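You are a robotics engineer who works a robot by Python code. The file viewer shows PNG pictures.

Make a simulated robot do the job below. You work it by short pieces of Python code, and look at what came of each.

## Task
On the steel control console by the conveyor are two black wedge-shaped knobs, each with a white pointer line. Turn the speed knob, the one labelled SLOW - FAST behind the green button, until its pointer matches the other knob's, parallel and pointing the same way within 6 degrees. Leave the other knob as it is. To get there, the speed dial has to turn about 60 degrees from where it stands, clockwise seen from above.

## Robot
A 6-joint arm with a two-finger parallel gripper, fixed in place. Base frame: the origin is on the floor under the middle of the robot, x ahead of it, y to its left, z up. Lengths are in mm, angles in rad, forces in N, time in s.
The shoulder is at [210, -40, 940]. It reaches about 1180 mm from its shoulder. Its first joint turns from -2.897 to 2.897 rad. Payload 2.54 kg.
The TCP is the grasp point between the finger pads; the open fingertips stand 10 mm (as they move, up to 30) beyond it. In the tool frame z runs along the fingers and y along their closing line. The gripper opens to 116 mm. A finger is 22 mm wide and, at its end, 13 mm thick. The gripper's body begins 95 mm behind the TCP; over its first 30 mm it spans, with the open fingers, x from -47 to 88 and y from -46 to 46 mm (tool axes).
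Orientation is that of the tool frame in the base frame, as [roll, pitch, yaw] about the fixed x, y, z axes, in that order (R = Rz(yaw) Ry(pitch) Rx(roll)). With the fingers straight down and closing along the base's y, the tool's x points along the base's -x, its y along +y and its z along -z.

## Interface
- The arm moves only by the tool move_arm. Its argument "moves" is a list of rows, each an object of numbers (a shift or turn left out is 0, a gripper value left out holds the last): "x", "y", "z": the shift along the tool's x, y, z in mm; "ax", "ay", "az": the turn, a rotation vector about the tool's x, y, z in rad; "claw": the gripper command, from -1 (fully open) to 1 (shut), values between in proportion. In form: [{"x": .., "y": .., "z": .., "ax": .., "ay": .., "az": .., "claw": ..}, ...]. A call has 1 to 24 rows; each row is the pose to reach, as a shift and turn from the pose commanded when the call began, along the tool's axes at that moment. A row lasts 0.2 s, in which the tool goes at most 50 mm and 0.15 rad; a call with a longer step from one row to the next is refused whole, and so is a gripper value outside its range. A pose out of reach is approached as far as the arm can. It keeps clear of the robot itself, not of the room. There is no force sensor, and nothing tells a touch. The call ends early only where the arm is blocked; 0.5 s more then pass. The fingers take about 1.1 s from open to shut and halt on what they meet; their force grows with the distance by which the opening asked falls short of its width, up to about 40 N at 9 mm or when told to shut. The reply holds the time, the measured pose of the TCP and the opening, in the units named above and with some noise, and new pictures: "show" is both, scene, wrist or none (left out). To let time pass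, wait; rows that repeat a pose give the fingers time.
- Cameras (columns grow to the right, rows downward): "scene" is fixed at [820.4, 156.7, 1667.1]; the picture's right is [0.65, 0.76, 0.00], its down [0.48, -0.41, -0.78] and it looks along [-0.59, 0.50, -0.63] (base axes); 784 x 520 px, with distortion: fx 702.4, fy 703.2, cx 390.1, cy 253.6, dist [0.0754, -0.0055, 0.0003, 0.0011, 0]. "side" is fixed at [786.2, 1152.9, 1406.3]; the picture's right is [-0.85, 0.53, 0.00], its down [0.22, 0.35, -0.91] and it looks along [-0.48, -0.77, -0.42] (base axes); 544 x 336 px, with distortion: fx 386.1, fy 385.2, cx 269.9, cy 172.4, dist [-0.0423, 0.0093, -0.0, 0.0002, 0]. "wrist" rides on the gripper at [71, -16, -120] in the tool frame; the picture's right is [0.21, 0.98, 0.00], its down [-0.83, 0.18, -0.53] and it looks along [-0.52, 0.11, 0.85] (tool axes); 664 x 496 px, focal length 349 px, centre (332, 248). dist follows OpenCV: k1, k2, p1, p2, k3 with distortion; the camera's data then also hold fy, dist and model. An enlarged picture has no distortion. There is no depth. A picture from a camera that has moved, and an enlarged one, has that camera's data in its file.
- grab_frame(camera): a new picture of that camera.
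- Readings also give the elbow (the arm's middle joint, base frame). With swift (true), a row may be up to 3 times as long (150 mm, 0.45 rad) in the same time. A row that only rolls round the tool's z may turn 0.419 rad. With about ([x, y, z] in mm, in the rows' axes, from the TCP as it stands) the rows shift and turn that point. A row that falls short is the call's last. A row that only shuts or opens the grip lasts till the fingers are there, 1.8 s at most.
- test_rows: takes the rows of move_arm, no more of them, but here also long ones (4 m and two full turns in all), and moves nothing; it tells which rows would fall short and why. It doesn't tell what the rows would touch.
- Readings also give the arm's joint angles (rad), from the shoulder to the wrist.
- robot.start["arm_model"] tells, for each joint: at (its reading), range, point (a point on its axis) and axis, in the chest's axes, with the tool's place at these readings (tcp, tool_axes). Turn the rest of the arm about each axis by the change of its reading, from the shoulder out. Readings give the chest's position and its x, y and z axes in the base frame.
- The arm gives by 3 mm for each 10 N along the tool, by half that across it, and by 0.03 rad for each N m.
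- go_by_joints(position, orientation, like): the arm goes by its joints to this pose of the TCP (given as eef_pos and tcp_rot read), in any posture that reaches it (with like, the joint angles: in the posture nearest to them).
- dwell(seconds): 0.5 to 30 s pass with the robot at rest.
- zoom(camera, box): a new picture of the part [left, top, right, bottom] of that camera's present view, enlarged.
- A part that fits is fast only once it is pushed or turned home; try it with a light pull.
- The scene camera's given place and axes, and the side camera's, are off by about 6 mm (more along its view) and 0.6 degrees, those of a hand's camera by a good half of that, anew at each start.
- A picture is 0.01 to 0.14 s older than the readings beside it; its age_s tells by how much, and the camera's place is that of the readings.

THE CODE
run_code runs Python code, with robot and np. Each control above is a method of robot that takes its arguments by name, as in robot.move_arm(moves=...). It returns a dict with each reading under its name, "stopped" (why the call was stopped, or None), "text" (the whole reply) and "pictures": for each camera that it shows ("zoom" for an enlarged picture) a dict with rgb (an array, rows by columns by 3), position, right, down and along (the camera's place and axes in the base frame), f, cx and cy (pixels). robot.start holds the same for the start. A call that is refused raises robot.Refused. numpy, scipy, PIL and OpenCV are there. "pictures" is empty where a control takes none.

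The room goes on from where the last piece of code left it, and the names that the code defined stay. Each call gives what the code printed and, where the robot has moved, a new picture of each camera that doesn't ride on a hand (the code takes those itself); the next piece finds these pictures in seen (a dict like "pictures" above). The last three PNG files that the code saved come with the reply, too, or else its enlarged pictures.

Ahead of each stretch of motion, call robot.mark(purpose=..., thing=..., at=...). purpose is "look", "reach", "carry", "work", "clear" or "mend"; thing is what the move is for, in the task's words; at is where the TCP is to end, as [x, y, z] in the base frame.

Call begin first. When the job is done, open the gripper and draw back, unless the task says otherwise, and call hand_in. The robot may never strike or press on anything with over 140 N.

Request:
begin()

```text
The code runs in /workdir/runs/start0.
clock: 0.0
eef_pos: [312.8, 334.5, 1290.9]
tcp_rot: [-3.141, 0.0, -3.141]
finger_gap: 116.1
joint angles: [-1.306, -0.168, 0.0, 1.161, 0.0, 1.569, 1.306]
elbow: [193.7, -115.2, 1379.6]
chest position: [210.4, 0.5, 939.0]
chest axes: [[1.0, 0.0004, -0.0005], [-0.0004, 1.0, -0.0004], [0.0005, 0.0004, 1.0]]
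at 0 s; pictures: scene, side
```

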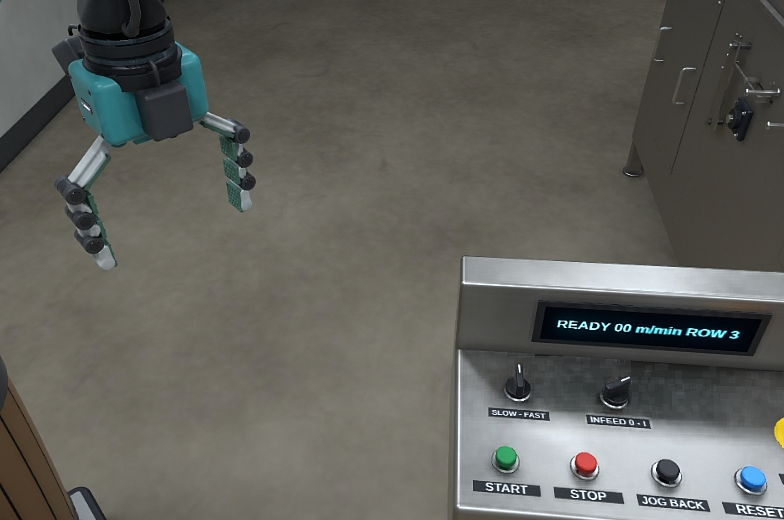

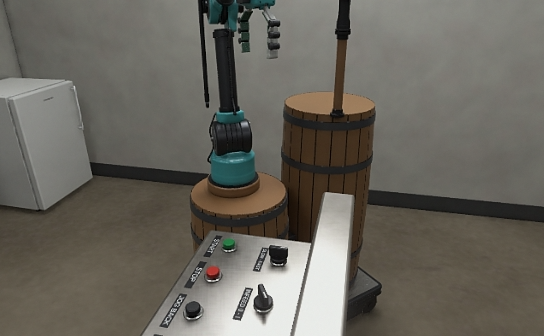

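```python
from PIL import Image
import json
print(robot.start.keys())
print(robot.start['arm_model'])
for k,v in robot.start['pictures'].items():
    print(k,{a:b for a,b in v.items() if a!='rgb'})
z1=robot.zoom(camera='scene',box=[480,340,660,440])
z2=robot.zoom(camera='side',box=[230,230,320,325])
w=robot.grab_frame(camera='wrist')
print(z1['text']); print(z2['text']); print(w['text'])
Image.fromarray(z1['pictures']['zoom']['rgb']).save('z1.png')
Image.fromarray(z2['pictures']['zoom']['rgb']).save('z2.png')
Image.fromarray(w['pictures']['wrist']['rgb']).save('w.png')
for z in (z1,z2): print({a:b for a,b in z['pictures']['zoom'].items() if a!='rgb'}, z['pictures']['zoom']['rgb'].shape)
print({a:b for a,b in w['pictures']['wrist'].items() if a!='rgb'})
```

```text
dict_keys(['stopped', 'text', 'clock', 'eef_pos', 'tcp_rot', 'finger_gap', 'joint angles', 'elbow', 'chest position', 'chest axes', 'pictures', 'arm_model'])
{'at': [-1.30586, -0.16755, 0.0, 1.16134, 0.0, 1.56957, 1.30533], 'range': [[-2.86234, 2.86234], [-0.90757, 1.46608], [0.0, 0.0], [0.48869, 2.9147], [-2.86234, 2.86234], [-2.00713, 2.00713], [-3.00197, 3.00197]], 'point': [[-0.4, -40.3, -159.2], [-0.5, -40.4, 0.8], [-6.4, -61.9, 132.5], [-20.1, -112.2, 439.7], [74.6, 237.3, 597.1], [100.8, 333.8, 597.1], [100.9, 333.9, 532.1]], 'axis': [[0.0005, 0.0004, -1.0], [0.0, 0.0, 0.0], [0.0, 0.0, 0.0], [0.0, 0.0, 0.0], [0.2618, 0.9651, 0.0005], [-0.9651, 0.2618, -0.0003], [0.0007, 0.0015, -1.0]], 'slides': [False, False, False, False, False, False, False], 'tcp': [101.0, 334.1, 352.1], 'tool_axes': [[-1.0, -0.0005, -0.0007], [-0.0005, 1.0, 0.0015], [0.0007, 0.0015, -1.0]]}
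scene {'position': array([ 820.4,  156.7, 1667.1]), 'right': array([0.6493, 0.7605, 0.    ]), 'down': array([ 0.4793, -0.4092, -0.7764]), 'along': array([-0.5905,  0.5041, -0.6302]), 'f': 702.4, 'cx': 390.1, 'cy': 253.6, 'fy': 703.2, 'dist': array([ 0.0754, -0.0055,  0.0003,  0.0011,  0.    ]), 'model': 'radial', 'age_s': 0.028}
wrist {'position': array([ 241.4,  319.1, 1411. ]), 'right': array([-2.151e-01,  9.766e-01,  8.000e-04]), 'down': array([0.8258, 0.1814, 0.5339]), 'along': array([ 0.5213,  0.1155, -0.8455]), 'f': 349.0, 'cx': 332.0, 'cy': 248.0, 'age_s': 0.037}
side {'position': array([ 786.2, 1152.9, 1406.3]), 'right': array([-0.8481,  0.5298,  0.    ]), 'down': array([ 0.2208,  0.3534, -0.909 ]), 'along': array([-0.4817, -0.771 , -0.4167]), 'f': 386.1, 'cx': 269.9, 'cy': 172.4, 'fy': 385.2, 'dist': array([-0.0423,  0.0093, -0.    ,  0.0002,  0.    ]), 'model': 'radial', 'age_s': 0.045}
4.43 times; it has an f, cx and cy of its own
3.46 times; it has an f, cx and cy of its own
taken
{'position': array([ 820.4,  156.7, 1667.1]), 'right': array([0.6493, 0.7605, 0.    ]), 'down': array([ 0.4793, -0.4092, -0.7764]), 'along': array([-0.5905,  0.5041, -0.6302]), 'f': 3108.2, 'cx': -394.8, 'cy': -337.4, 'age_s': 0.028} (521, 784, 3)
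{'position': array([ 786.2, 1152.9, 1406.3]), 'right': array([-0.8481,  0.5298,  0.    ]), 'down': array([ 0.2208,  0.3534, -0.909 ]), 'along': array([-0.4817, -0.771 , -0.4167]), 'f': 1335.7, 'cx': 254.2, 'cy': -200.1, 'age_s': 0.045} (333, 544, 3)
{'position': array([ 241.4,  319.1, 1411. ]), 'right': array([-2.151e-01,  9.766e-01,  8.000e-04]), 'down': array([0.8258, 0.1814, 0.5339]), 'along': array([ 0.5213,  0.1155, -0.8455]), 'f': 349.0, 'cx': 332.0, 'cy': 248.0, 'age_s': 0.037}
at 0 s; pictures: z1.png, z2.png, w.png
```

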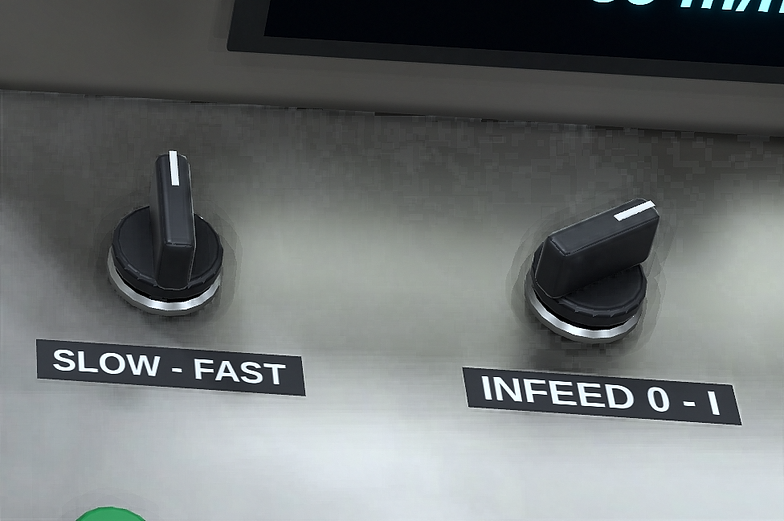

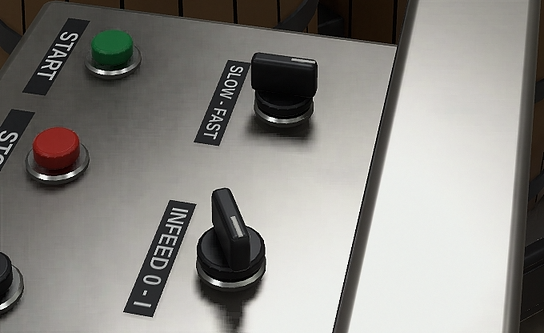

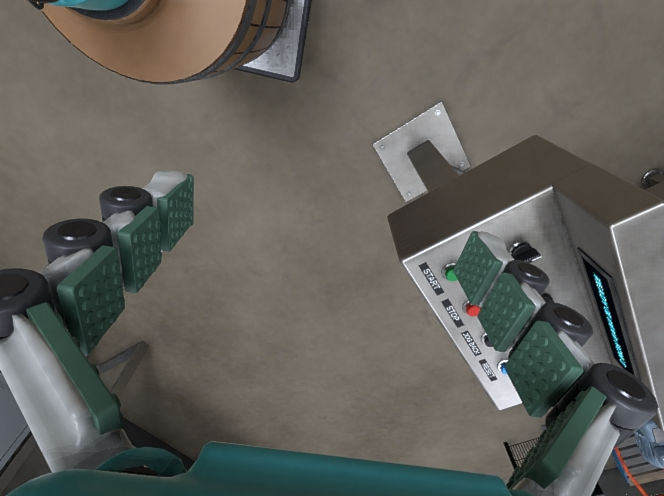

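```python
def Z(cam,box,name):
    r=robot.zoom(camera=cam,box=box); p=r['pictures']['zoom']
    Image.fromarray(p['rgb']).save(name); print(name,r['text'],p['rgb'].shape,p['f'],p['cx'],p['cy'])
    return p
A1=Z('scene',[455,345,585,432],'A1.png')
A2=Z('scene',[555,355,685,442],'A2.png')
A3=Z('scene',[440,240,784,520],'A3.png')
```

```text
A1.png 6.01 times; it has an f, cx and cy of its own (521, 784, 3) 4223.2 -383.2 -544.8
A2.png 6.01 times; it has an f, cx and cy of its own (521, 784, 3) 4223.2 -971.3 -599.6
A3.png 1.88 times; it has an f, cx and cy of its own (521, 784, 3) 1321.7 30.3 25.4
at 0 s; pictures: A1.png, A2.png, A3.png
```

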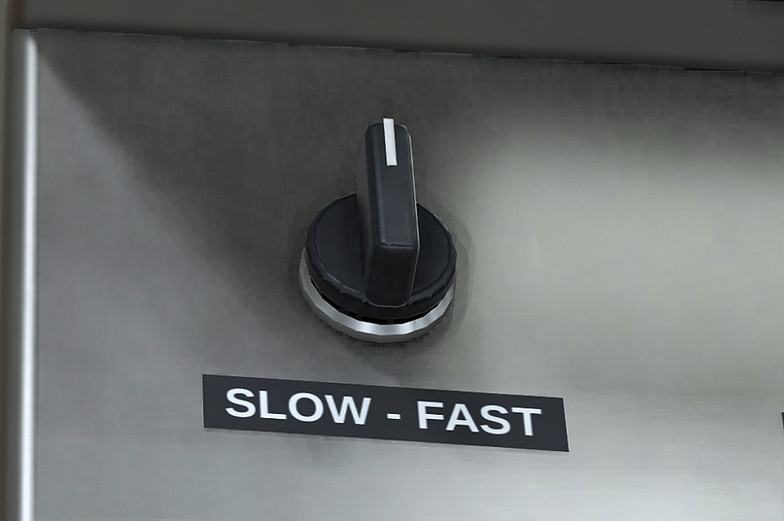

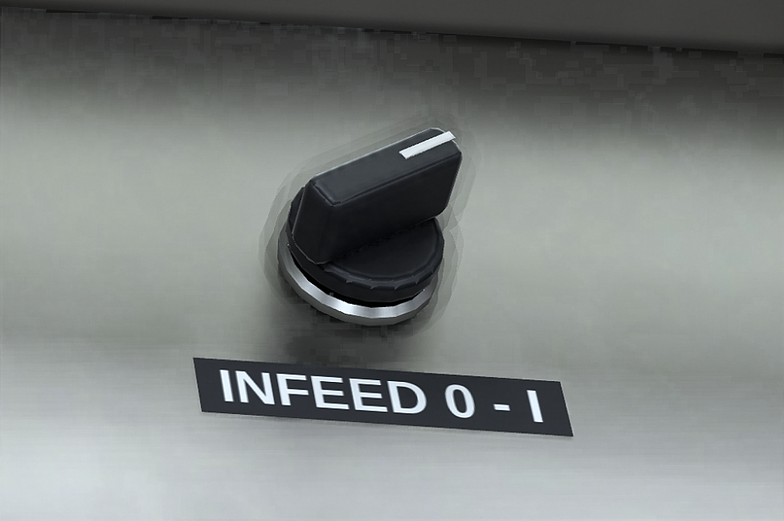

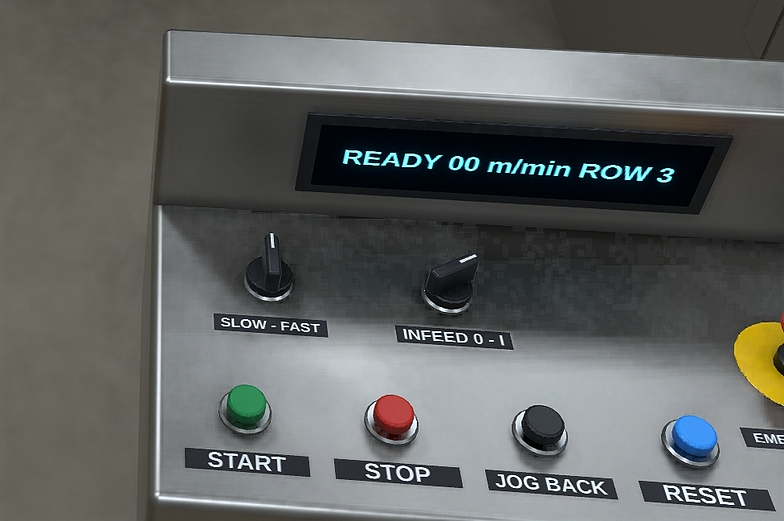

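```python
B1=Z('side',[235,230,325,286],'B1.png')
B2=Z('side',[220,270,310,326],'B2.png')
B3=Z('side',[140,185,380,336],'B3.png')
```

```text
B1.png 5.88 times; it has an f, cx and cy of its own (333, 544, 3) 2270.1 212.3 -339.9
B2.png 5.84 times; it has an f, cx and cy of its own (333, 544, 3) 2253.0 300.7 -572.5
B3.png 2.17 times; it has an f, cx and cy of its own (333, 544, 3) 838.1 293.9 -27.5
at 0 s; pictures: B1.png, B2.png, B3.png
```

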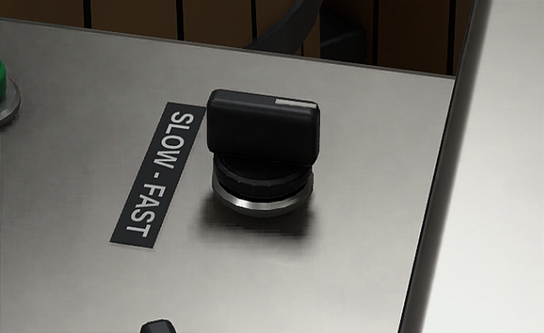

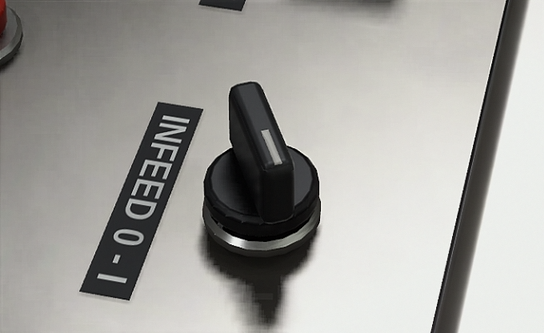

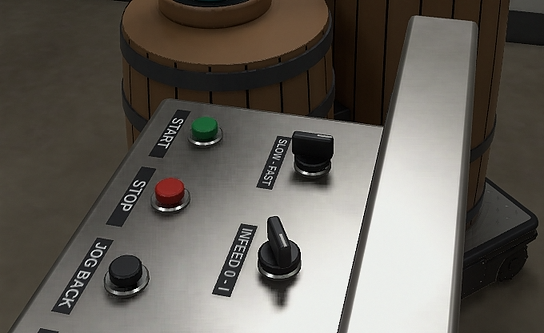

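```python
np.set_printoptions(precision=3,suppress=True)
def ray(p,uv):
    d=p['along']+p['right']*(uv[0]-p['cx'])/p['f']+p['down']*(uv[1]-p['cy'])/p['f']
    return np.array(p['position'],float),d/np.linalg.norm(d)
def tri(*obs):
    A=np.zeros((3,3));b=np.zeros(3);R=[]
    for p,uv in obs:
        o,d=ray(p,uv);M=np.eye(3)-np.outer(d,d);A+=M;b+=M@o;R.append((o,M))
    x=np.linalg.solve(A,b)
    return x,[round(float(np.linalg.norm(M@(x-o))),1) for o,M in R]
def proj(p,x):
    d=np.array(x)-p['position'];z=d@p['along']
    return np.array([p['cx']+p['f']*(d@p['right'])/z,p['cy']+p['f']*(d@p['down'])/z])
F={
'sTL':((A1,(203,374)),(B1,(206,107))),
'sTR':((A1,(565,398)),(B1,(153,248))),
'sBR':((A1,(569,451)),(B1,(109,241))),
'sBL':((A1,(204,427)),(B1,(166,101))),
'iTL':((A2,(193,357)),(B2,(203,108))),
'iTR':((A2,(560,381)),(B2,(130,300))),
'iBR':((A2,(573,436)),(B2,(79,292))),
'iBL':((A2,(202,411)),(B2,(158,102))),
'p1tip':((A1,(388,119)),(B1,(317,105))),
'p1in':((A1,(391,165)),(B1,(275,101))),
'p2tip':((A2,(454,135)),(B2,(278,163))),
'p2in':((A2,(402,154)),(B2,(265,131))),
'green':((A3,(246,400)),(B3,(204,125))),
'red':((A3,(394,410)),(B3,(170,187))),
'black':((A3,(544,420)),(B3,(125,266))),
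'panelFL':((A3,(157,494)),(B3,(163,100))),
'riserTopFL':((A3,(167,80)),(B3,(412,16))),
'riserTopBL':((A3,(168,31)),(B3,(476,22))),
'startBL':((A3,(185,468)),(B3,(172,112))),
'stopBR':((A3,(463,487)),(B3,(107,224))),
}
P={}
for k,o in F.items():
    P[k],e=tri(*o);print(k,P[k],e)
pts=np.array([P[k] for k in P if k[0] in 'si' and len(k)==3]+[P['startBL'],P['stopBR']])
c=pts.mean(0);u,s,vt=np.linalg.svd(pts-c);print(c,s,vt)
```

```text
sTL [462.014 622.752 955.054] [4.9, 4.9]
sTR [514.971 675.893 955.557] [5.9, 5.9]
sBR [524.449 665.766 955.437] [5.8, 5.8]
sBL [471.613 612.775 955.013] [5.0, 5.0]
iTL [546.674 707.106 955.944] [6.1, 6.1]
iTR [599.41  759.788 956.324] [6.9, 6.9]
iBR [609.143 749.954 955.931] [6.9, 6.9]
iBL [556.267 697.539 955.486] [6.2, 6.2]
p1tip [457.675 680.594 989.414] [4.9, 4.9]
p1in [466.812 671.39  989.003] [4.6, 4.6]
p2tip [559.287 769.379 990.371] [6.1, 6.1]
p2in [555.422 757.01  989.88 ] [5.8, 5.8]
green [527.988 579.894 967.615] [5.2, 5.2]
red [591.327 643.612 968.639] [6.6, 6.6]
black [655.161 706.631 969.742] [7.3, 7.3]
panelFL [532.463 499.314 951.371] [4.4, 4.4]
riserTopFL [ 365.249  666.654 1072.277] [2.3, 2.3]
riserTopBL [ 327.995  704.842 1072.679] [2.9, 2.9]
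startBL [532.821 523.763 952.429] [3.2, 3.2]
stopBR [645.897 641.14  954.055] [7.8, 7.8]
[546.326 665.648 955.123] [237.032 138.266   0.474] [[ 0.569  0.822  0.01 ]
 [-0.822  0.569  0.017]
 [-0.009  0.018 -1.   ]]
at 0 s; pictures: none, as the robot has not moved
```

```python
W1=Z('wrist',[400,170,620,335],'W1.png')
G1=Z('scene',[20,20,320,290],'G1.png')
G2=Z('side',[190,0,310,74],'G2.png')
```

```text
W1.png 3.01 times; it has an f, cx and cy of its own (496, 664, 3) 1049.0 -203.1 234.5
G1.png 1.94 times; it has an f, cx and cy of its own (521, 784, 3) 1365.4 778.4 449.7
G2.png 4.40 times; it has an f, cx and cy of its own (333, 544, 3) 1700.0 360.6 768.4
at 0 s; pictures: W1.png, G1.png, G2.png
```

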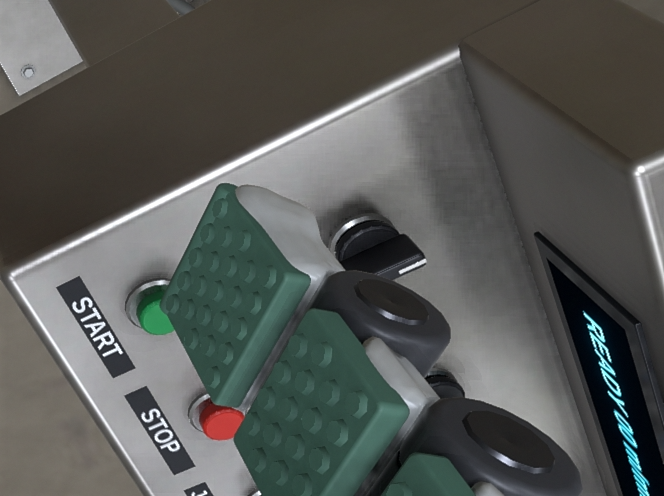

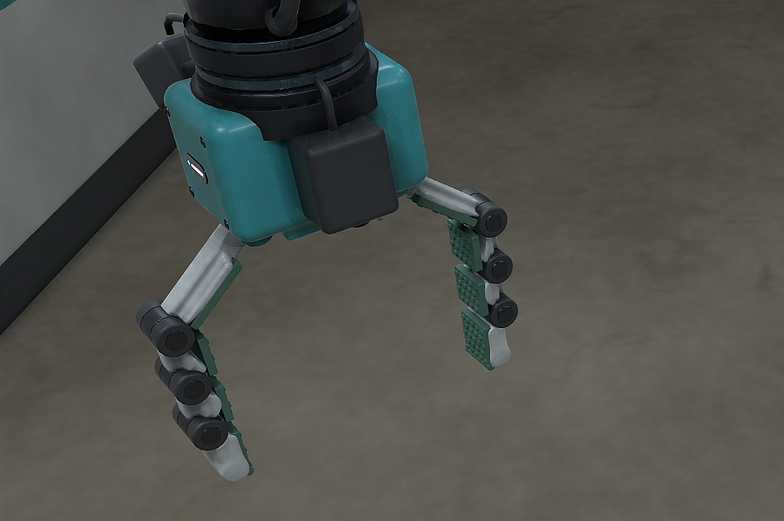

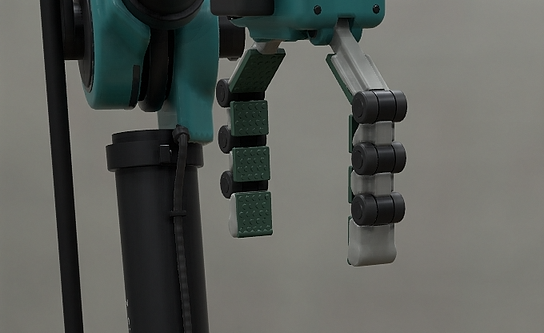

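```python
from scipy.optimize import least_squares
from scipy.spatial.transform import Rotation as Rot
for n,p in dict(A1=A1,A2=A2,A3=A3,G1=G1).items(): p['cam']='scene'
for n,p in dict(B1=B1,B2=B2,B3=B3,G2=G2).items(): p['cam']='side'
W1['cam']='wrist'
F2={k:list(v) for k,v in F.items()}
F2['p1tip'].append((W1,(421,260)));F2['p1in'].append((W1,(399,271)))
F2['red'].append((W1,(222,421)))
F2['startBL'].append((W1,(57,287)));F2['stopBR'].append((W1,(172,475)))
F2['startTL']=[(A3,(186,447)),(B3,(190,114)),(W1,(78,277))]
F2['startTR']=[(A3,(309,456)),(B3,(168,158)),(W1,(135,366))]
F2['startBR']=[(A3,(310,476)),(B3,(149,156)),(W1,(112,377))]
F2['stopBL']=[(A3,(335,479)),(B3,(136,167)),(W1,(125,396))]
F2['stopTL']=[(A3,(334,458)),(B3,(156,169)),(W1,(147,386))]
F2['stopTR']=[(A3,(459,467)),(B3,(127,226)),(W1,(195,464))]
F2['riserTopFL'].append((W1,(640,168)))
F2['riserBotL']=[(A3,(160,205)),(W1,(461,49))]
F2['panelFL'].append((W1,(12,276)))
def adj(p,c):
    q=dict(p);R=Rot.from_rotvec(c[3:]).as_matrix()
    q['position']=np.array(p['position'])+c[:3]
    for k in('right','down','along'): q[k]=R@p[k]
    return q
def BA(F2,cams=('scene','side','wrist')):
    keys=list(F2);X0=np.array([tri(*F2[k])[0] for k in keys])
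    flat=[i for i,k in enumerate(keys) if k[-2:] in('TL','TR','BL','BR') and not k.startswith('riser')]
    sig={'scene':(5,.008),'side':(5,.008),'wrist':(2.5,.004)}
    def res(v):
        C={c:v[6*i:6*i+6] for i,c in enumerate(cams)};X=v[6*len(cams):].reshape(-1,3);r=[]
        for c in cams: r+=list(C[c][:3]/sig[c][0])+list(C[c][3:]/sig[c][1])
        for k,x in zip(keys,X):
            s=4 if k.startswith(('riser','panel')) else 1.2
            for p,uv in F2[k]: r+=list((proj(adj(p,C[p['cam']]),x)-uv)/s)
        r+=list((X[flat,2]-X[flat,2].mean())/.2)
        return np.array(r)
    s=least_squares(res,np.r_[np.zeros(6*len(cams)),X0.ravel()],x_scale='jac')
    C={c:s.x[6*i:6*i+6] for i,c in enumerate(cams)};X=dict(zip(keys,s.x[6*len(cams):].reshape(-1,3)))
    print('cost',s.cost,len(s.fun));print(C)
    return C,X
C,X=BA(F2)
for k in X: print(k,X[k])
def onz(p,uv,z):
    o,d=ray(p,uv);return o+d*(z-o[2])/d[2]
zp=X['sTL'][2]
a1=adj(A1,C['scene']);a2=adj(A2,C['scene'])
for n in '12':
    d=X['p%stip'%n]-X['p%sin'%n];print(n,np.degrees(np.arctan2(d[1],d[0])),np.linalg.norm(d))
d=X['iTR']-X['sTL'];print('row',np.degrees(np.arctan2(d[1],d[0])))
zt=X['p1tip'][2]
print('top corners k1',[onz(a1,uv,zt-.7) for uv in[(367,126),(405,125),(415,246),(377,243)]])
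```

```text
cost 53.55355065113092 168
{'scene': array([-6.592,  4.975, -6.92 , -0.003,  0.002,  0.007]), 'side': array([ 4.78 ,  4.321,  3.481, -0.001, -0.007, -0.003]), 'wrist': array([ 0.453, -2.324,  0.86 , -0.002,  0.002, -0.001])}
sTL [457.791 618.422 950.851]
sTR [510.75  671.556 950.855]
sBR [520.314 661.481 950.9  ]
sBL [467.526 608.51  950.898]
iTL [542.302 702.885 950.894]
iTR [595.097 755.846 950.853]
iBR [604.989 746.004 950.823]
iBL [552.108 693.295 950.843]
p1tip [452.888 675.765 984.466]
p1in [461.9   666.933 984.333]
p2tip [554.339 764.994 984.64 ]
p2in [550.51  752.571 984.379]
green [524.624 575.703 964.823]
red [587.541 639.176 964.405]
black [651.708 702.679 965.95 ]
panelFL [528.325 496.564 948.126]
riserTopFL [ 357.726  663.091 1067.419]
riserTopBL [ 321.256  700.245 1067.237]
startBL [528.384 521.007 950.808]
stopBR [643.34  637.161 950.915]
startTL [518.643 530.764 950.832]
startTR [569.341 583.733 950.819]
startBR [579.76  573.539 950.864]
stopBL [591.787 584.383 950.905]
stopTL [581.385 594.652 950.895]
stopTR [632.476 647.215 950.852]
riserBotL [360.13  664.082 944.536]
1 135.576258316026 12.618915975220057
2 72.87021729262406 13.002914942000977
row 45.02445499630826
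top corners k1 [array([450.941, 671.555, 983.766]), array([455.963, 677.914, 983.766]), array([479.529, 654.513, 983.766]), array([473.929, 649.139, 983.766])]
at 0 s; pictures: none, as the robot has not moved
```

```python
def Rtool(phi):  # fingers down, tool x at heading phi (deg)
    a=np.radians(phi);x=np.array([np.cos(a),np.sin(a),0]);z=np.array([0,0,-1.]);return np.c_[x,np.cross(z,x),z]
def rows_from(p0,R0,poses):
    out=[]
    for p,R,c in poses:
        s=R0.T@(np.array(p)-p0);rv=Rot.from_matrix(R0.T@R).as_rotvec()
        r=dict(x=float(s[0]),y=float(s[1]),z=float(s[2]),ax=float(rv[0]),ay=float(rv[1]),az=float(rv[2]))
        if c is not None: r['claw']=float(c)
        out.append(r)
    return out
def prof(n,k):
    v=np.array([min(1,(i+.7)/k,(n-i-.3)/k) for i in range(n)]);return np.cumsum(v)/v.sum()
print('disc',onz(a1,(381.5,250),964),'ring',onz(a1,(377,272),954))
p0=np.array(robot.start['eef_pos']);R0=Rtool(180)
hover=np.array([465.3,663.2,1060.])
S=prof(20,3.5)
poses=[]
for s in S:
    p=p0+(hover-p0)*s; p[2]=p0[2]+(hover[2]-p0[2])*(s**1.5)
    poses.append((p,Rtool(180+135.4*s),-1+1.36*min(1,s*1.4)))
rows=rows_from(p0,R0,poses)
print(max(np.linalg.norm(poses[i+1][0]-poses[i][0]) for i in range(len(poses)-1)),np.diff(S).max()*np.radians(135.4))
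print(robot.test_rows(moves=rows)['text'])
g=hover.copy();g[2]=997
print(robot.test_rows(moves=rows_from(p0,R0,[(hover,Rtool(315.4),None),(g,Rtool(315.4),None),(g,Rtool(250),None)]))['text'])
```

```text
disc [465.906 662.675 964.   ] ring [464.374 664.585 954.   ]
28.804310683458883 0.1397147858986679
every row is in reach
every row is in reach
at 0 s; pictures: scene, side
```

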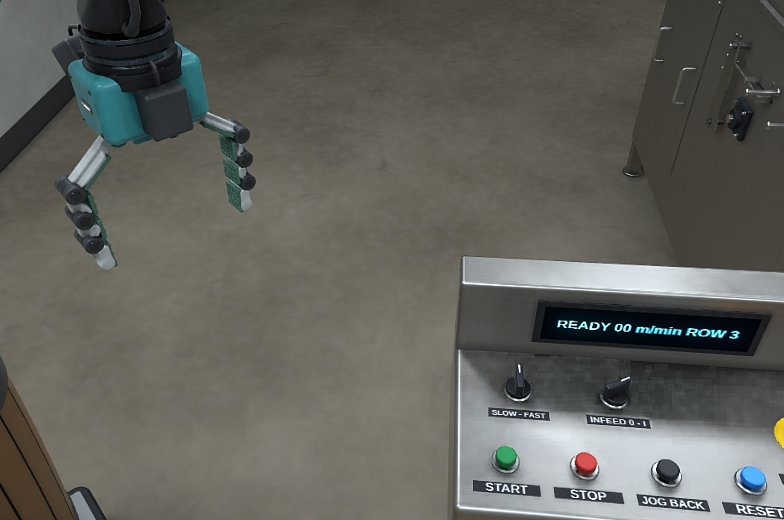

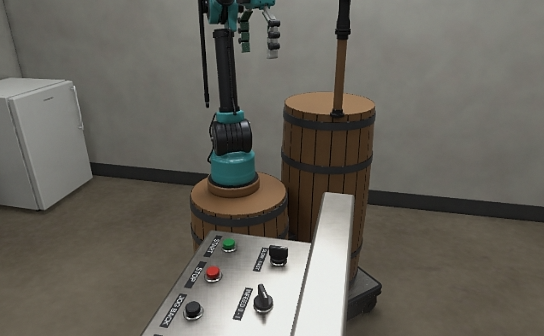

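```python
robot.mark(purpose='reach',thing='speed knob (SLOW - FAST)',at=[465.3,663.2,997])
r=robot.move_arm(moves=rows,show='wrist')
print(r['text'])
cp,cR=hover.copy(),Rtool(315.4)
H=r['pictures']['wrist'];Image.fromarray(H['rgb']).save('H.png')
rH=r
print({a:b for a,b in H.items() if a!='rgb'})
```

```text
clock: 5.2
eef_pos: [465.2, 662.5, 1062.1]
tcp_rot: [3.141, -0.001, -0.777]
finger_gap: 37.0
joint angles: [-1.225, 0.6, 0.0, 1.567, -0.002, 1.571, -1.14]
elbow: [295.4, 198.3, 1310.4]
joints allow a turn about the tool's z of: [4.014, -1.745]
chest position: [211.0, 2.0, 939.0]
chest axes: [[1.0, 0.0, -0.0006], [0.0, 1.0, -0.0017], [0.0006, 0.0017, 1.0]]
{'position': array([ 524.5,  624.9, 1182.7]), 'right': array([-0.531, -0.847,  0.001]), 'down': array([-0.717,  0.45 ,  0.532]), 'along': array([-0.451,  0.282, -0.847]), 'f': 349.0, 'cx': 332.0, 'cy': 248.0, 'age_s': 0.03}
at 5 s; pictures: scene, side, H.png
```

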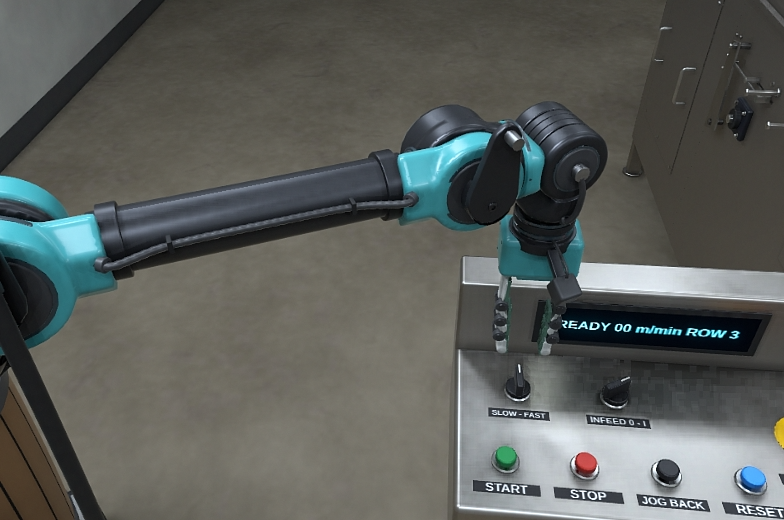

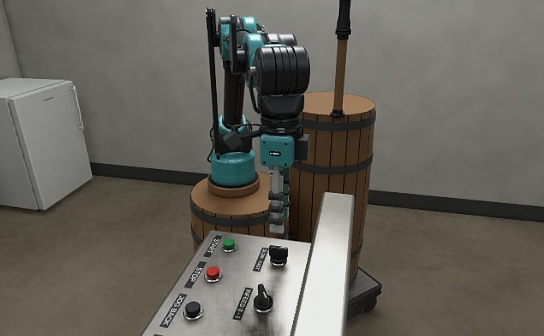

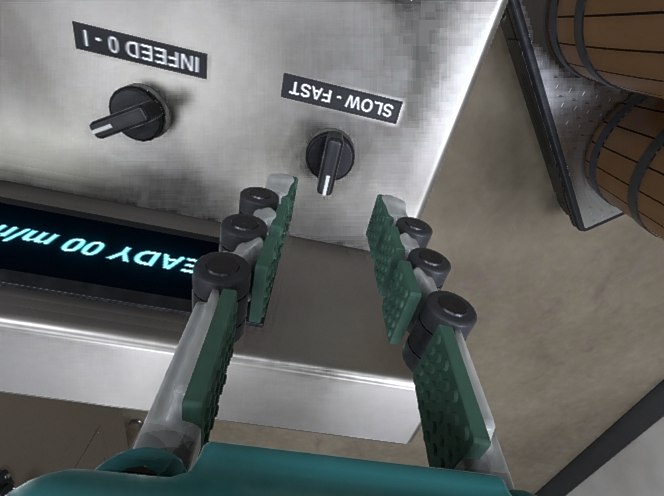

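```python
H1=Z('wrist',[255,60,435,225],'H1.png')
H2=Z('wrist',[60,15,230,155],'H2.png')
S1=Z('scene',[455,300,585,425],'S1.png')
H1['cam']=H2['cam']='wrist2';S1['cam']='scene'
print({a:b for a,b in H1.items() if a!='rgb'})
```

```text
H1.png 3.01 times; it has an f, cx and cy of its own (496, 664, 3) 1049.0 292.9 565.1
H2.png 3.54 times; it has an f, cx and cy of its own (496, 664, 3) 1236.3 994.5 825.5
S1.png 4.19 times; it has an f, cx and cy of its own (521, 784, 3) 2942.8 -148.5 -193.0
{'position': array([ 524.5,  624.9, 1182.7]), 'right': array([-0.531, -0.847,  0.001]), 'down': array([-0.717,  0.45 ,  0.532]), 'along': array([-0.451,  0.282, -0.847]), 'f': 1049.0, 'cx': 292.9, 'cy': 565.1, 'age_s': 0.03, 'cam': 'wrist2'}
at 5 s; pictures: H1.png, H2.png, S1.png
```

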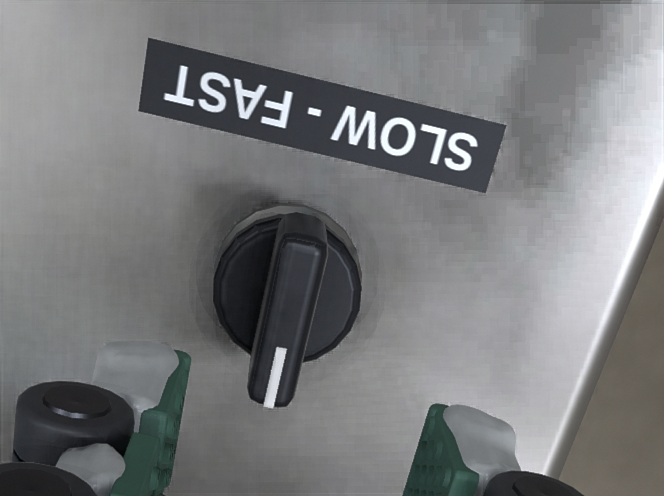

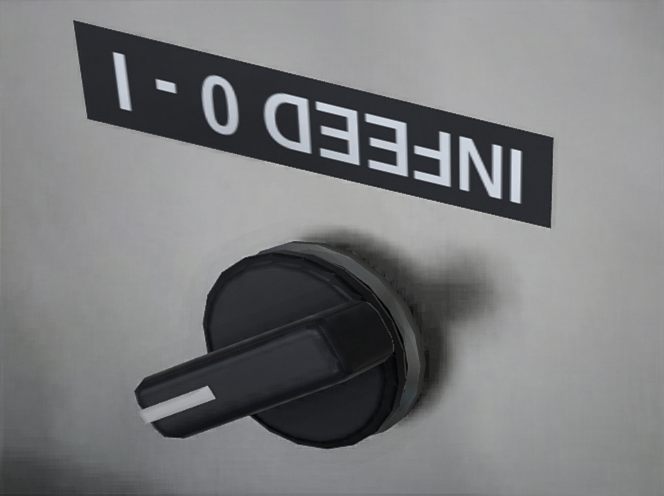

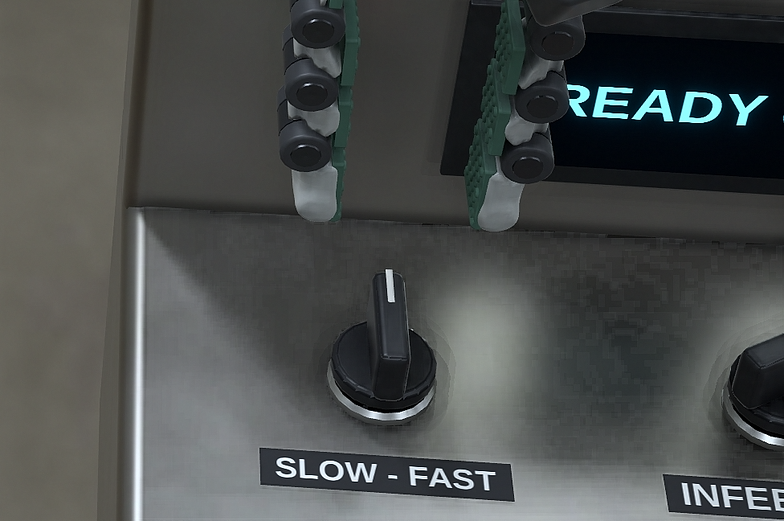

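```python
S2=Z('side',[225,195,335,275],'S2.png');S2['cam']='side'
H3=Z('wrist',[275,100,386,205],'H3.png');H3['cam']='wrist2'
H4=Z('wrist',[75,70,186,153],'H4.png');H4['cam']='wrist2'
```

```text
S2.png 4.13 times; it has an f, cx and cy of its own (333, 544, 3) 1594.9 230.1 -93.8
H3.png 4.72 times; it has an f, cx and cy of its own (496, 664, 3) 1648.4 339.1 699.1
H4.png 5.98 times; it has an f, cx and cy of its own (496, 664, 3) 2085.3 1536.1 1063.7
at 5 s; pictures: S2.png, H3.png, H4.png
```

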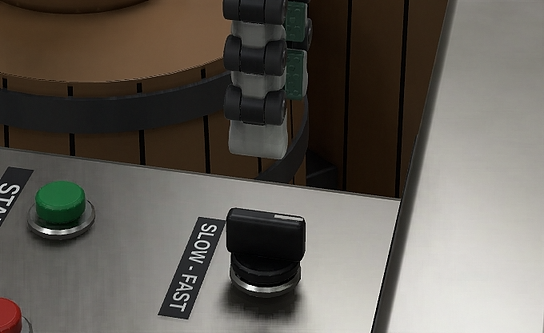

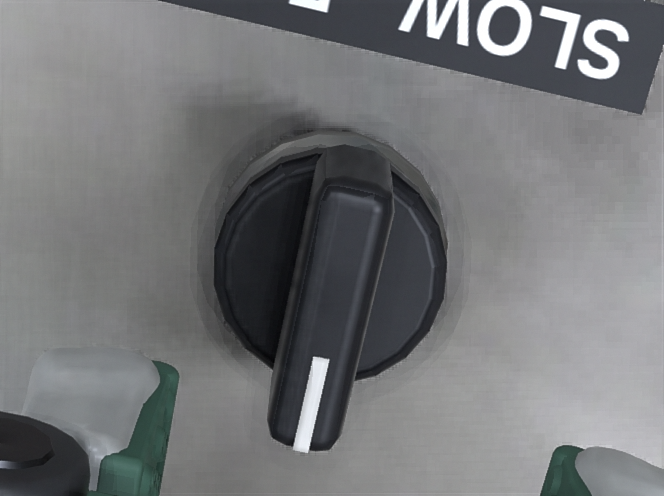

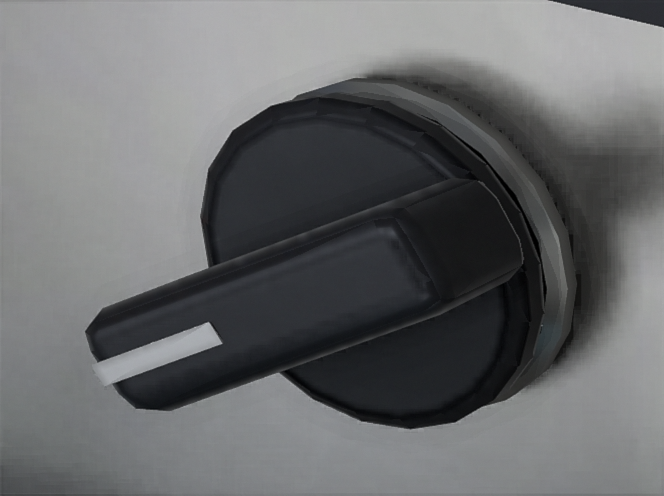

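```python
F3={k:list(v) for k,v in F2.items()}
F3['sTL'].append((H1,(486,193)));F3['sBL'].append((H1,(506,125)));F3['sTR'].append((H1,(138,110)));F3['sBR'].append((H1,(149,38)))
F3['iTL'].append((H2,(551,228)));F3['iBL'].append((H2,(554,138)));F3['iTR'].append((H2,(87,118)));F3['iBR'].append((H2,(73,20)))
F3['p1tip'].append((H3,(301,451)));F3['p1in'].append((H3,(320.5,357.5)))
F3['p2tip'].append((H4,(99,375)));F3['p2in'].append((H4,(216,333)))
F3['fA']=[(H1,(187,353)),(S1,(474,229))]
F3['fB']=[(H1,(432,405)),(S1,(338,220))]
Rw={'wrist':Rot.from_euler('xyz',robot.start['tcp_rot']).as_matrix(),'wrist2':Rot.from_euler('xyz',rH['tcp_rot']).as_matrix()}
tH=np.array(rH['eef_pos'])
def camc(C,c):
    if c in Rw: return np.r_[Rw[c]@C['wrist'][:3],Rw[c]@C['wrist'][3:]]
    return C[c]
def BA2(F2,cams=('scene','side','wrist')):
    keys=list(F2);X0=np.array([tri(*F2[k])[0] for k in keys])
    flat=[i for i,k in enumerate(keys) if k[-2:] in('TL','TR','BL','BR') and not k.startswith('riser')]
    sig={'scene':(5,.008),'side':(5,.008),'wrist':(2.5,.004)}
    def res(v):
        C={c:v[6*i:6*i+6] for i,c in enumerate(cams)};X=v[6*len(cams):].reshape(-1,3);r=[]
        for c in cams: r+=list(C[c][:3]/sig[c][0])+list(C[c][3:]/sig[c][1])
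        for k,x in zip(keys,X):
            s=4 if k.startswith(('riser','panel','f')) else 1.3
            for p,uv in F2[k]: r+=list((proj(adj(p,camc(C,p['cam'])),x)-uv)/s)
        r+=list((X[flat,2]-X[flat,2].mean())/.2)
        a=Rw['wrist2'].T@(X[keys.index('fA')]-tH);b=Rw['wrist2'].T@(X[keys.index('fB')]-tH)
        r+=[(a[1]+b[1])/.7,(a[0]-10)/1.2,(b[0]-10)/1.2,(a[2]-b[2])/.7]
        return np.array(r)
    s=least_squares(res,np.r_[np.zeros(6*len(cams)),X0.ravel()],x_scale='jac')
    C={c:s.x[6*i:6*i+6] for i,c in enumerate(cams)};X=dict(zip(keys,s.x[6*len(cams):].reshape(-1,3)))
    print('cost',s.cost,len(s.fun));print(C)
    return C,X
C,X=BA2(F3)
for k in ['sTL','iTR','p1tip','p1in','p2tip','p2in','riserTopFL']: print(k,X[k])
for k in('fA','fB'): print(k,Rw['wrist2'].T@(X[k]-tH))
ad=lambda p:adj(p,camc(C,p['cam']))
h3,h4,a1,a2=ad(H3),ad(H4),ad(A1),ad(A2)
import cv2
def pointer(p,z,thr=150,roi=None):
    g=p['rgb'].astype(float).mean(2);x0,y0,x1,y1=roi
    m=np.zeros(g.shape,np.uint8);m[y0:y1,x0:x1]=g[y0:y1,x0:x1]>thr
    n,l,st,ce=cv2.connectedComponentsWithStats(m);i=1+np.argmax(st[1:,4]);v,u=np.nonzero(l==i)
    Q=np.array([onz(p,(a,b),z) for a,b in zip(u,v)]);c=Q.mean(0);d=np.linalg.svd(Q-c,full_matrices=False)[2][0]
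    return c,np.degrees(np.arctan2(d[1],d[0]))%180,len(u)
zt=(X['p1in'][2]+X['p2in'][2])/2
print(pointer(h3,zt,170,(285,350,335,448)),pointer(h4,zt,130,(105,315,230,390)))
print(pointer(a1,zt,170,(378,122,402,170)),pointer(a2,zt,170,(395,128,452,163)))
for n in '12':
    d=X['p%stip'%n]-X['p%sin'%n];print(n,np.degrees(np.arctan2(d[1],d[0])),np.linalg.norm(d))
# disc outline in wrist view
ol=[(215,250),(216,286),(229,326),(256,360),(385,369),(416,346),(438,311),(447,270),(441,231),(420,193),(226,211),(250,180),(285,160)]
ol2=[(306,245),(316,218),(340,199),(430,208),(450,231),(457,258)]
for z in (960,962,964,966,968):
    out=[]
    for pp,oo in((h3,ol),(a1,ol2)):
        Q=np.array([onz(pp,uv,z)[:2] for uv in oo]);s=least_squares(lambda v:np.linalg.norm(Q-v[:2],axis=1)-v[2],[465,663,16]);out.append(s.x)
    print(z,out)
print('wedge top',[onz(h3,uv,zt-1.5) for uv in[(318,184),(392,198),(340,440),(268,425)]])
print('wedge foot',tri((h3,(355,148)),(a1,(386,305))))
```

```text
cost 50.372456270046236 204
{'scene': array([-5.321,  4.825, -7.013, -0.002,  0.002,  0.008]), 'side': array([ 5.143,  5.963,  2.987, -0.002, -0.007, -0.001]), 'wrist': array([-0.304, -0.52 , -1.005,  0.004,  0.   ,  0.003])}
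sTL [459.105 618.808 950.898]
iTR [596.385 756.653 950.896]
p1tip [454.189 676.411 984.486]
p1in [463.402 667.473 984.343]
p2tip [555.307 765.805 984.453]
p2in [551.901 753.351 984.53 ]
riserTopFL [ 358.858  663.776 1067.518]
fA [  9.759 -19.161  28.23 ]
fB [ 9.5   19.121 28.225]
(array([459.119, 671.779, 984.437]), np.float64(135.00096379740268), 1446) (array([553.522, 759.322, 984.437]), np.float64(75.77121992077036), 2871)
(array([458.895, 671.679, 984.437]), np.float64(135.2916325305386), 388) (array([553.263, 759.45 , 984.437]), np.float64(75.65489381555815), 456)
1 135.86740062646726 12.836246868319135
2 74.70311296165019 12.911709202968256
960 [array([465.774, 664.883,  16.168]), array([465.171, 666.544,  15.917])]
962 [array([466.3  , 664.531,  16.024]), array([466.171, 665.101,  15.872])]
964 [array([466.827, 664.179,  15.879]), array([467.17 , 663.659,  15.826])]
966 [array([467.353, 663.827,  15.735]), array([468.17 , 662.216,  15.781])]
968 [array([467.879, 663.474,  15.59 ]), array([469.17 , 660.773,  15.735])]
wedge top [array([481.571, 656.298, 982.937]), array([475.397, 649.643, 982.937]), array([452.201, 671.726, 982.937]), array([458.977, 678.534, 982.937])]
wedge foot (array([478.626, 652.37 , 964.828]), [0.4, 0.4])
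at 5 s; pictures: none, as the robot has not moved
```

```python
cp=tH.copy();cR=Rtool(315.45)
g=np.array([466.8,664.1,998.0])
robot.mark(purpose='reach',thing='speed knob (SLOW - FAST)',at=g.tolist())
S=prof(6,2.5)
poses=[(cp+(g-cp)*np.array([min(1,2*s),min(1,2*s),s]),Rtool(315.45-.35*s),.36+.14*s) for s in S]
r=robot.move_arm(moves=rows_from(cp,cR,poses),show='wrist');print(r['text'])
cp,cR=g.copy(),Rtool(315.1);rG=r
K1=Z('wrist',[240,130,420,290],'K1.png')
K2=Z('scene',[455,330,585,425],'K2.png')
K3=Z('side',[235,220,325,280],'K3.png')
```

```text
clock: 7.0
eef_pos: [466.6, 666.9, 995.7]
tcp_rot: [-3.137, -0.002, -0.783]
finger_gap: 34.4
joint angles: [-1.223, 0.62, 0.0, 1.721, -0.002, 1.566, -1.133]
elbow: [299.3, 204.2, 1301.1]
joints allow a turn about the tool's z of: [4.014, -1.745]
chest position: [211.0, 2.0, 939.0]
chest axes: [[1.0, 0.0, -0.0006], [0.0, 1.0, -0.0017], [0.0006, 0.0017, 1.0]]
K1.png 3.10 times; it has an f, cx and cy of its own (496, 664, 3) 1081.8 338.2 365.8
K2.png 5.51 times; it has an f, cx and cy of its own (521, 784, 3) 3867.5 -318.2 -417.2
K3.png 5.50 times; it has an f, cx and cy of its own (333, 544, 3) 2122.0 216.2 -262.6
at 7 s; pictures: scene, side, K1.png, K2.png, K3.png
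```

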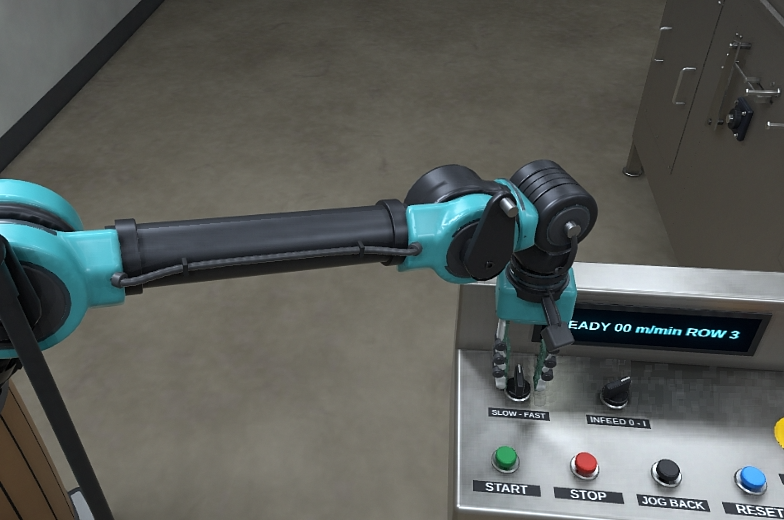

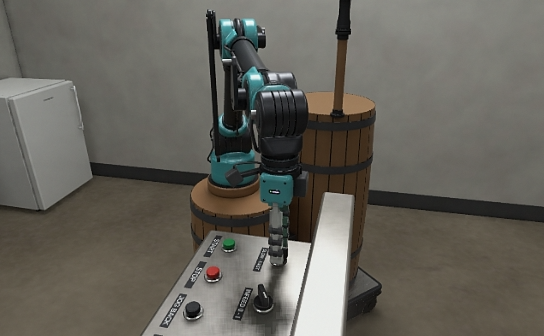

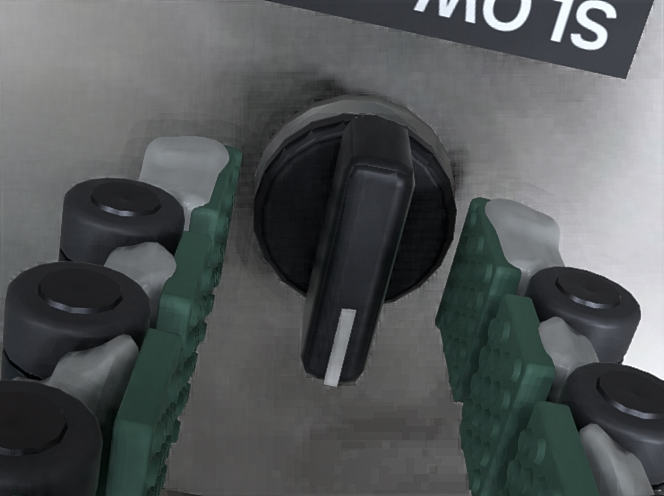

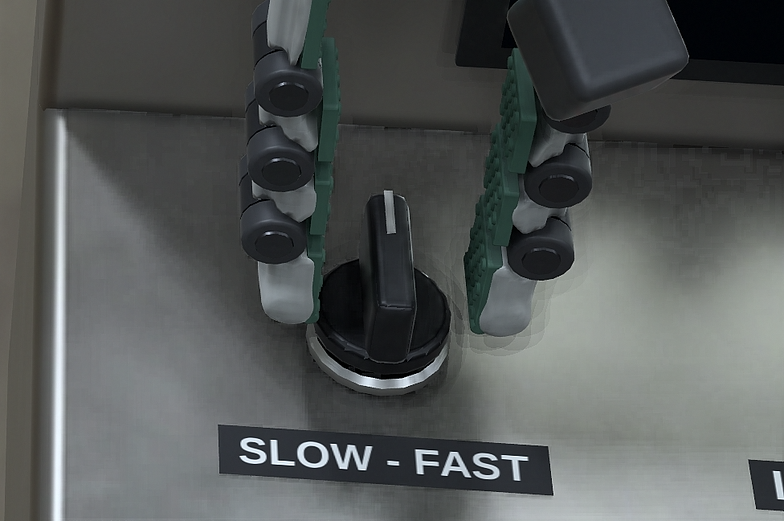

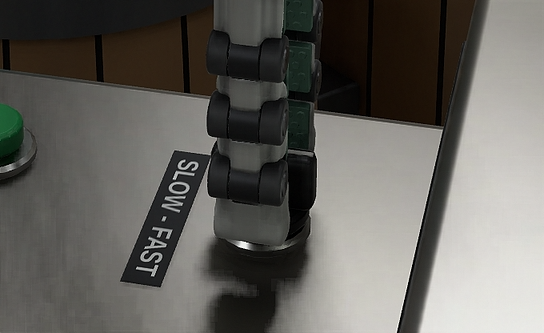

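```python
Rw['wrist3']=Rot.from_euler('xyz',rG['tcp_rot']).as_matrix()
K1['cam']='wrist3';K2['cam']='scene';K3['cam']='side'
k1,k2=ad(K1),ad(K2)
print(K1['position'],K1['along'])
print('ptr in',onz(k1,(348,309),zt),X['p1in'],'tip',onz(k1,(331,385),zt),X['p1tip'])
print('label',onz(k1,(626,79),950.9),X['sTL'])
print('tri',tri((k1,(348,309)),(k2,(390.5,233))))
fa=tri((k1,(239,149)),(k2,(474,332)));fb=tri((k1,(474,199)),(k2,(317,322)))
print(fa,fb,(fa[0]+fb[0])/2-10*cR[:,0])
print(pointer(k1,zt,110,(322,305,360,380)))
t=robot.grab_frame(camera='wrist');print(t.keys(),t['pictures']['wrist']['position'])
```

```text
[ 527.   626.9 1116.8] [-0.447  0.289 -0.847]
ptr in [464.562 667.224 984.437] [463.402 667.473 984.343] tip [455.132 676.196 984.437] [454.189 676.411 984.486]
label [460.061 618.692 950.9  ] [459.105 618.808 950.898]
tri (array([463.719, 667.33 , 984.108]), [0.6, 0.6])
(array([487.95 , 670.684, 969.477]), [0.2, 0.2]) (array([462.316, 646.198, 968.259]), [0.3, 0.3]) [468.05  665.5   968.868]
(array([460.304, 671.313, 984.437]), np.float64(134.8674887629169), 985)
dict_keys(['stopped', 'text', 'taken', 'pictures']) [ 527.   626.9 1116.8]
at 7 s; pictures: none, as the robot has not moved
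```

```python
robot.mark(purpose='reach',thing='speed knob (SLOW - FAST)',at=[467,664.3,997])
g2=cp+np.array([0.3,-2.3,1.3])
r=robot.move_arm(moves=rows_from(cp,cR,[(g2,cR,.65),(g2,cR,1.0)]),show='wrist');print(r['text'])
cp=g2.copy();rC=r
Rw['w4']=Rot.from_euler('xyz',r['tcp_rot']).as_matrix()
K1=Z('wrist',[240,130,420,290],'K1.png');K1['cam']='w4'
K2=Z('scene',[455,330,585,425],'K2.png');K2['cam']='scene'
```

```text
clock: 8.4
eef_pos: [467.0, 663.4, 997.9]
tcp_rot: [-3.137, -0.002, -0.783]
finger_gap: 10.0
joint angles: [-1.222, 0.613, 0.0, 1.721, -0.003, 1.567, -1.134]
elbow: [296.2, 204.3, 1302.4]
joints allow a turn about the tool's z of: [4.014, -1.745]
chest position: [211.1, 2.0, 939.0]
chest axes: [[1.0, 0.0, -0.0007], [0.0, 1.0, -0.0017], [0.0007, 0.0017, 1.0]]
K1.png 3.10 times; it has an f, cx and cy of its own (496, 664, 3) 1081.8 338.2 365.8
K2.png 5.51 times; it has an f, cx and cy of its own (521, 784, 3) 3867.5 -318.2 -417.2
at 8 s; pictures: scene, side, K1.png, K2.png
```

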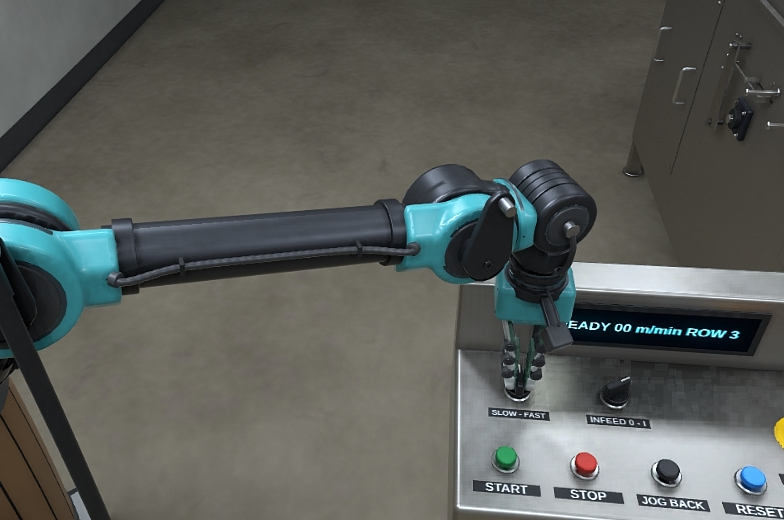

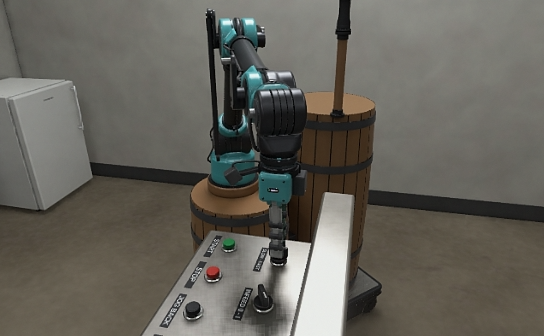

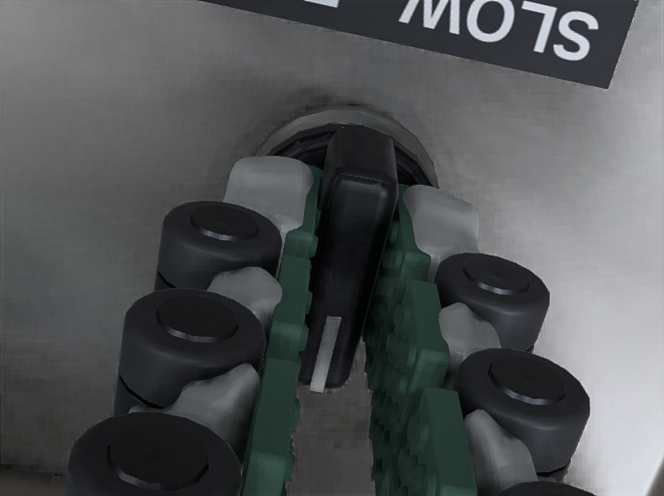

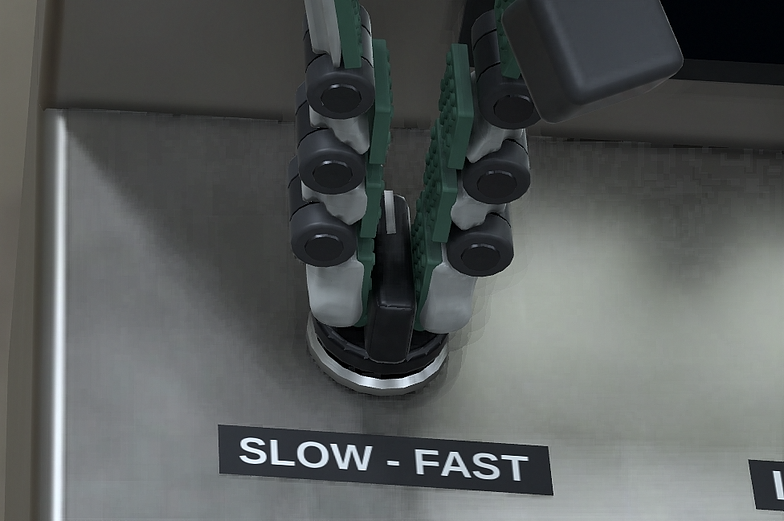

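```python
robot.mark(purpose='work',thing='speed knob (SLOW - FAST)',at=[467,663.6,998])
S=prof(10,2.5)
r=robot.move_arm(moves=[dict(az=float(np.radians(59.5)*s),claw=1) for s in S],show='wrist');print(r['text'])
cR=Rtool(315.1-59.5);rT=r
Rw['w5']=Rot.from_euler('xyz',r['tcp_rot']).as_matrix()
T0=r['pictures']['wrist'];T0['cam']='w5';Image.fromarray(T0['rgb']).save('T0.png')
T1=Z('wrist',[280,170,400,275],'T1.png');T1['cam']='w5'
T2=Z('scene',[480,340,660,440],'T2.png');T2['cam']='scene'
```

```text
clock: 10.7
eef_pos: [466.6, 664.0, 998.6]
tcp_rot: [-3.137, -0.002, -1.815]
finger_gap: 10.0
joint angles: [-1.223, 0.613, 0.0, 1.721, -0.003, 1.571, -0.103]
elbow: [297.4, 199.2, 1304.8]
joints allow a turn about the tool's z of: [2.967, -2.793]
chest position: [211.1, 2.1, 939.0]
chest axes: [[1.0, 0.0, -0.0007], [0.0, 1.0, -0.0018], [0.0007, 0.0018, 1.0]]
T1.png 4.72 times; it has an f, cx and cy of its own (496, 664, 3) 1648.4 294.2 368.5
T2.png 4.43 times; it has an f, cx and cy of its own (521, 784, 3) 3108.2 -394.8 -337.4
at 11 s; pictures: scene, side, T0.png, T1.png, T2.png
```

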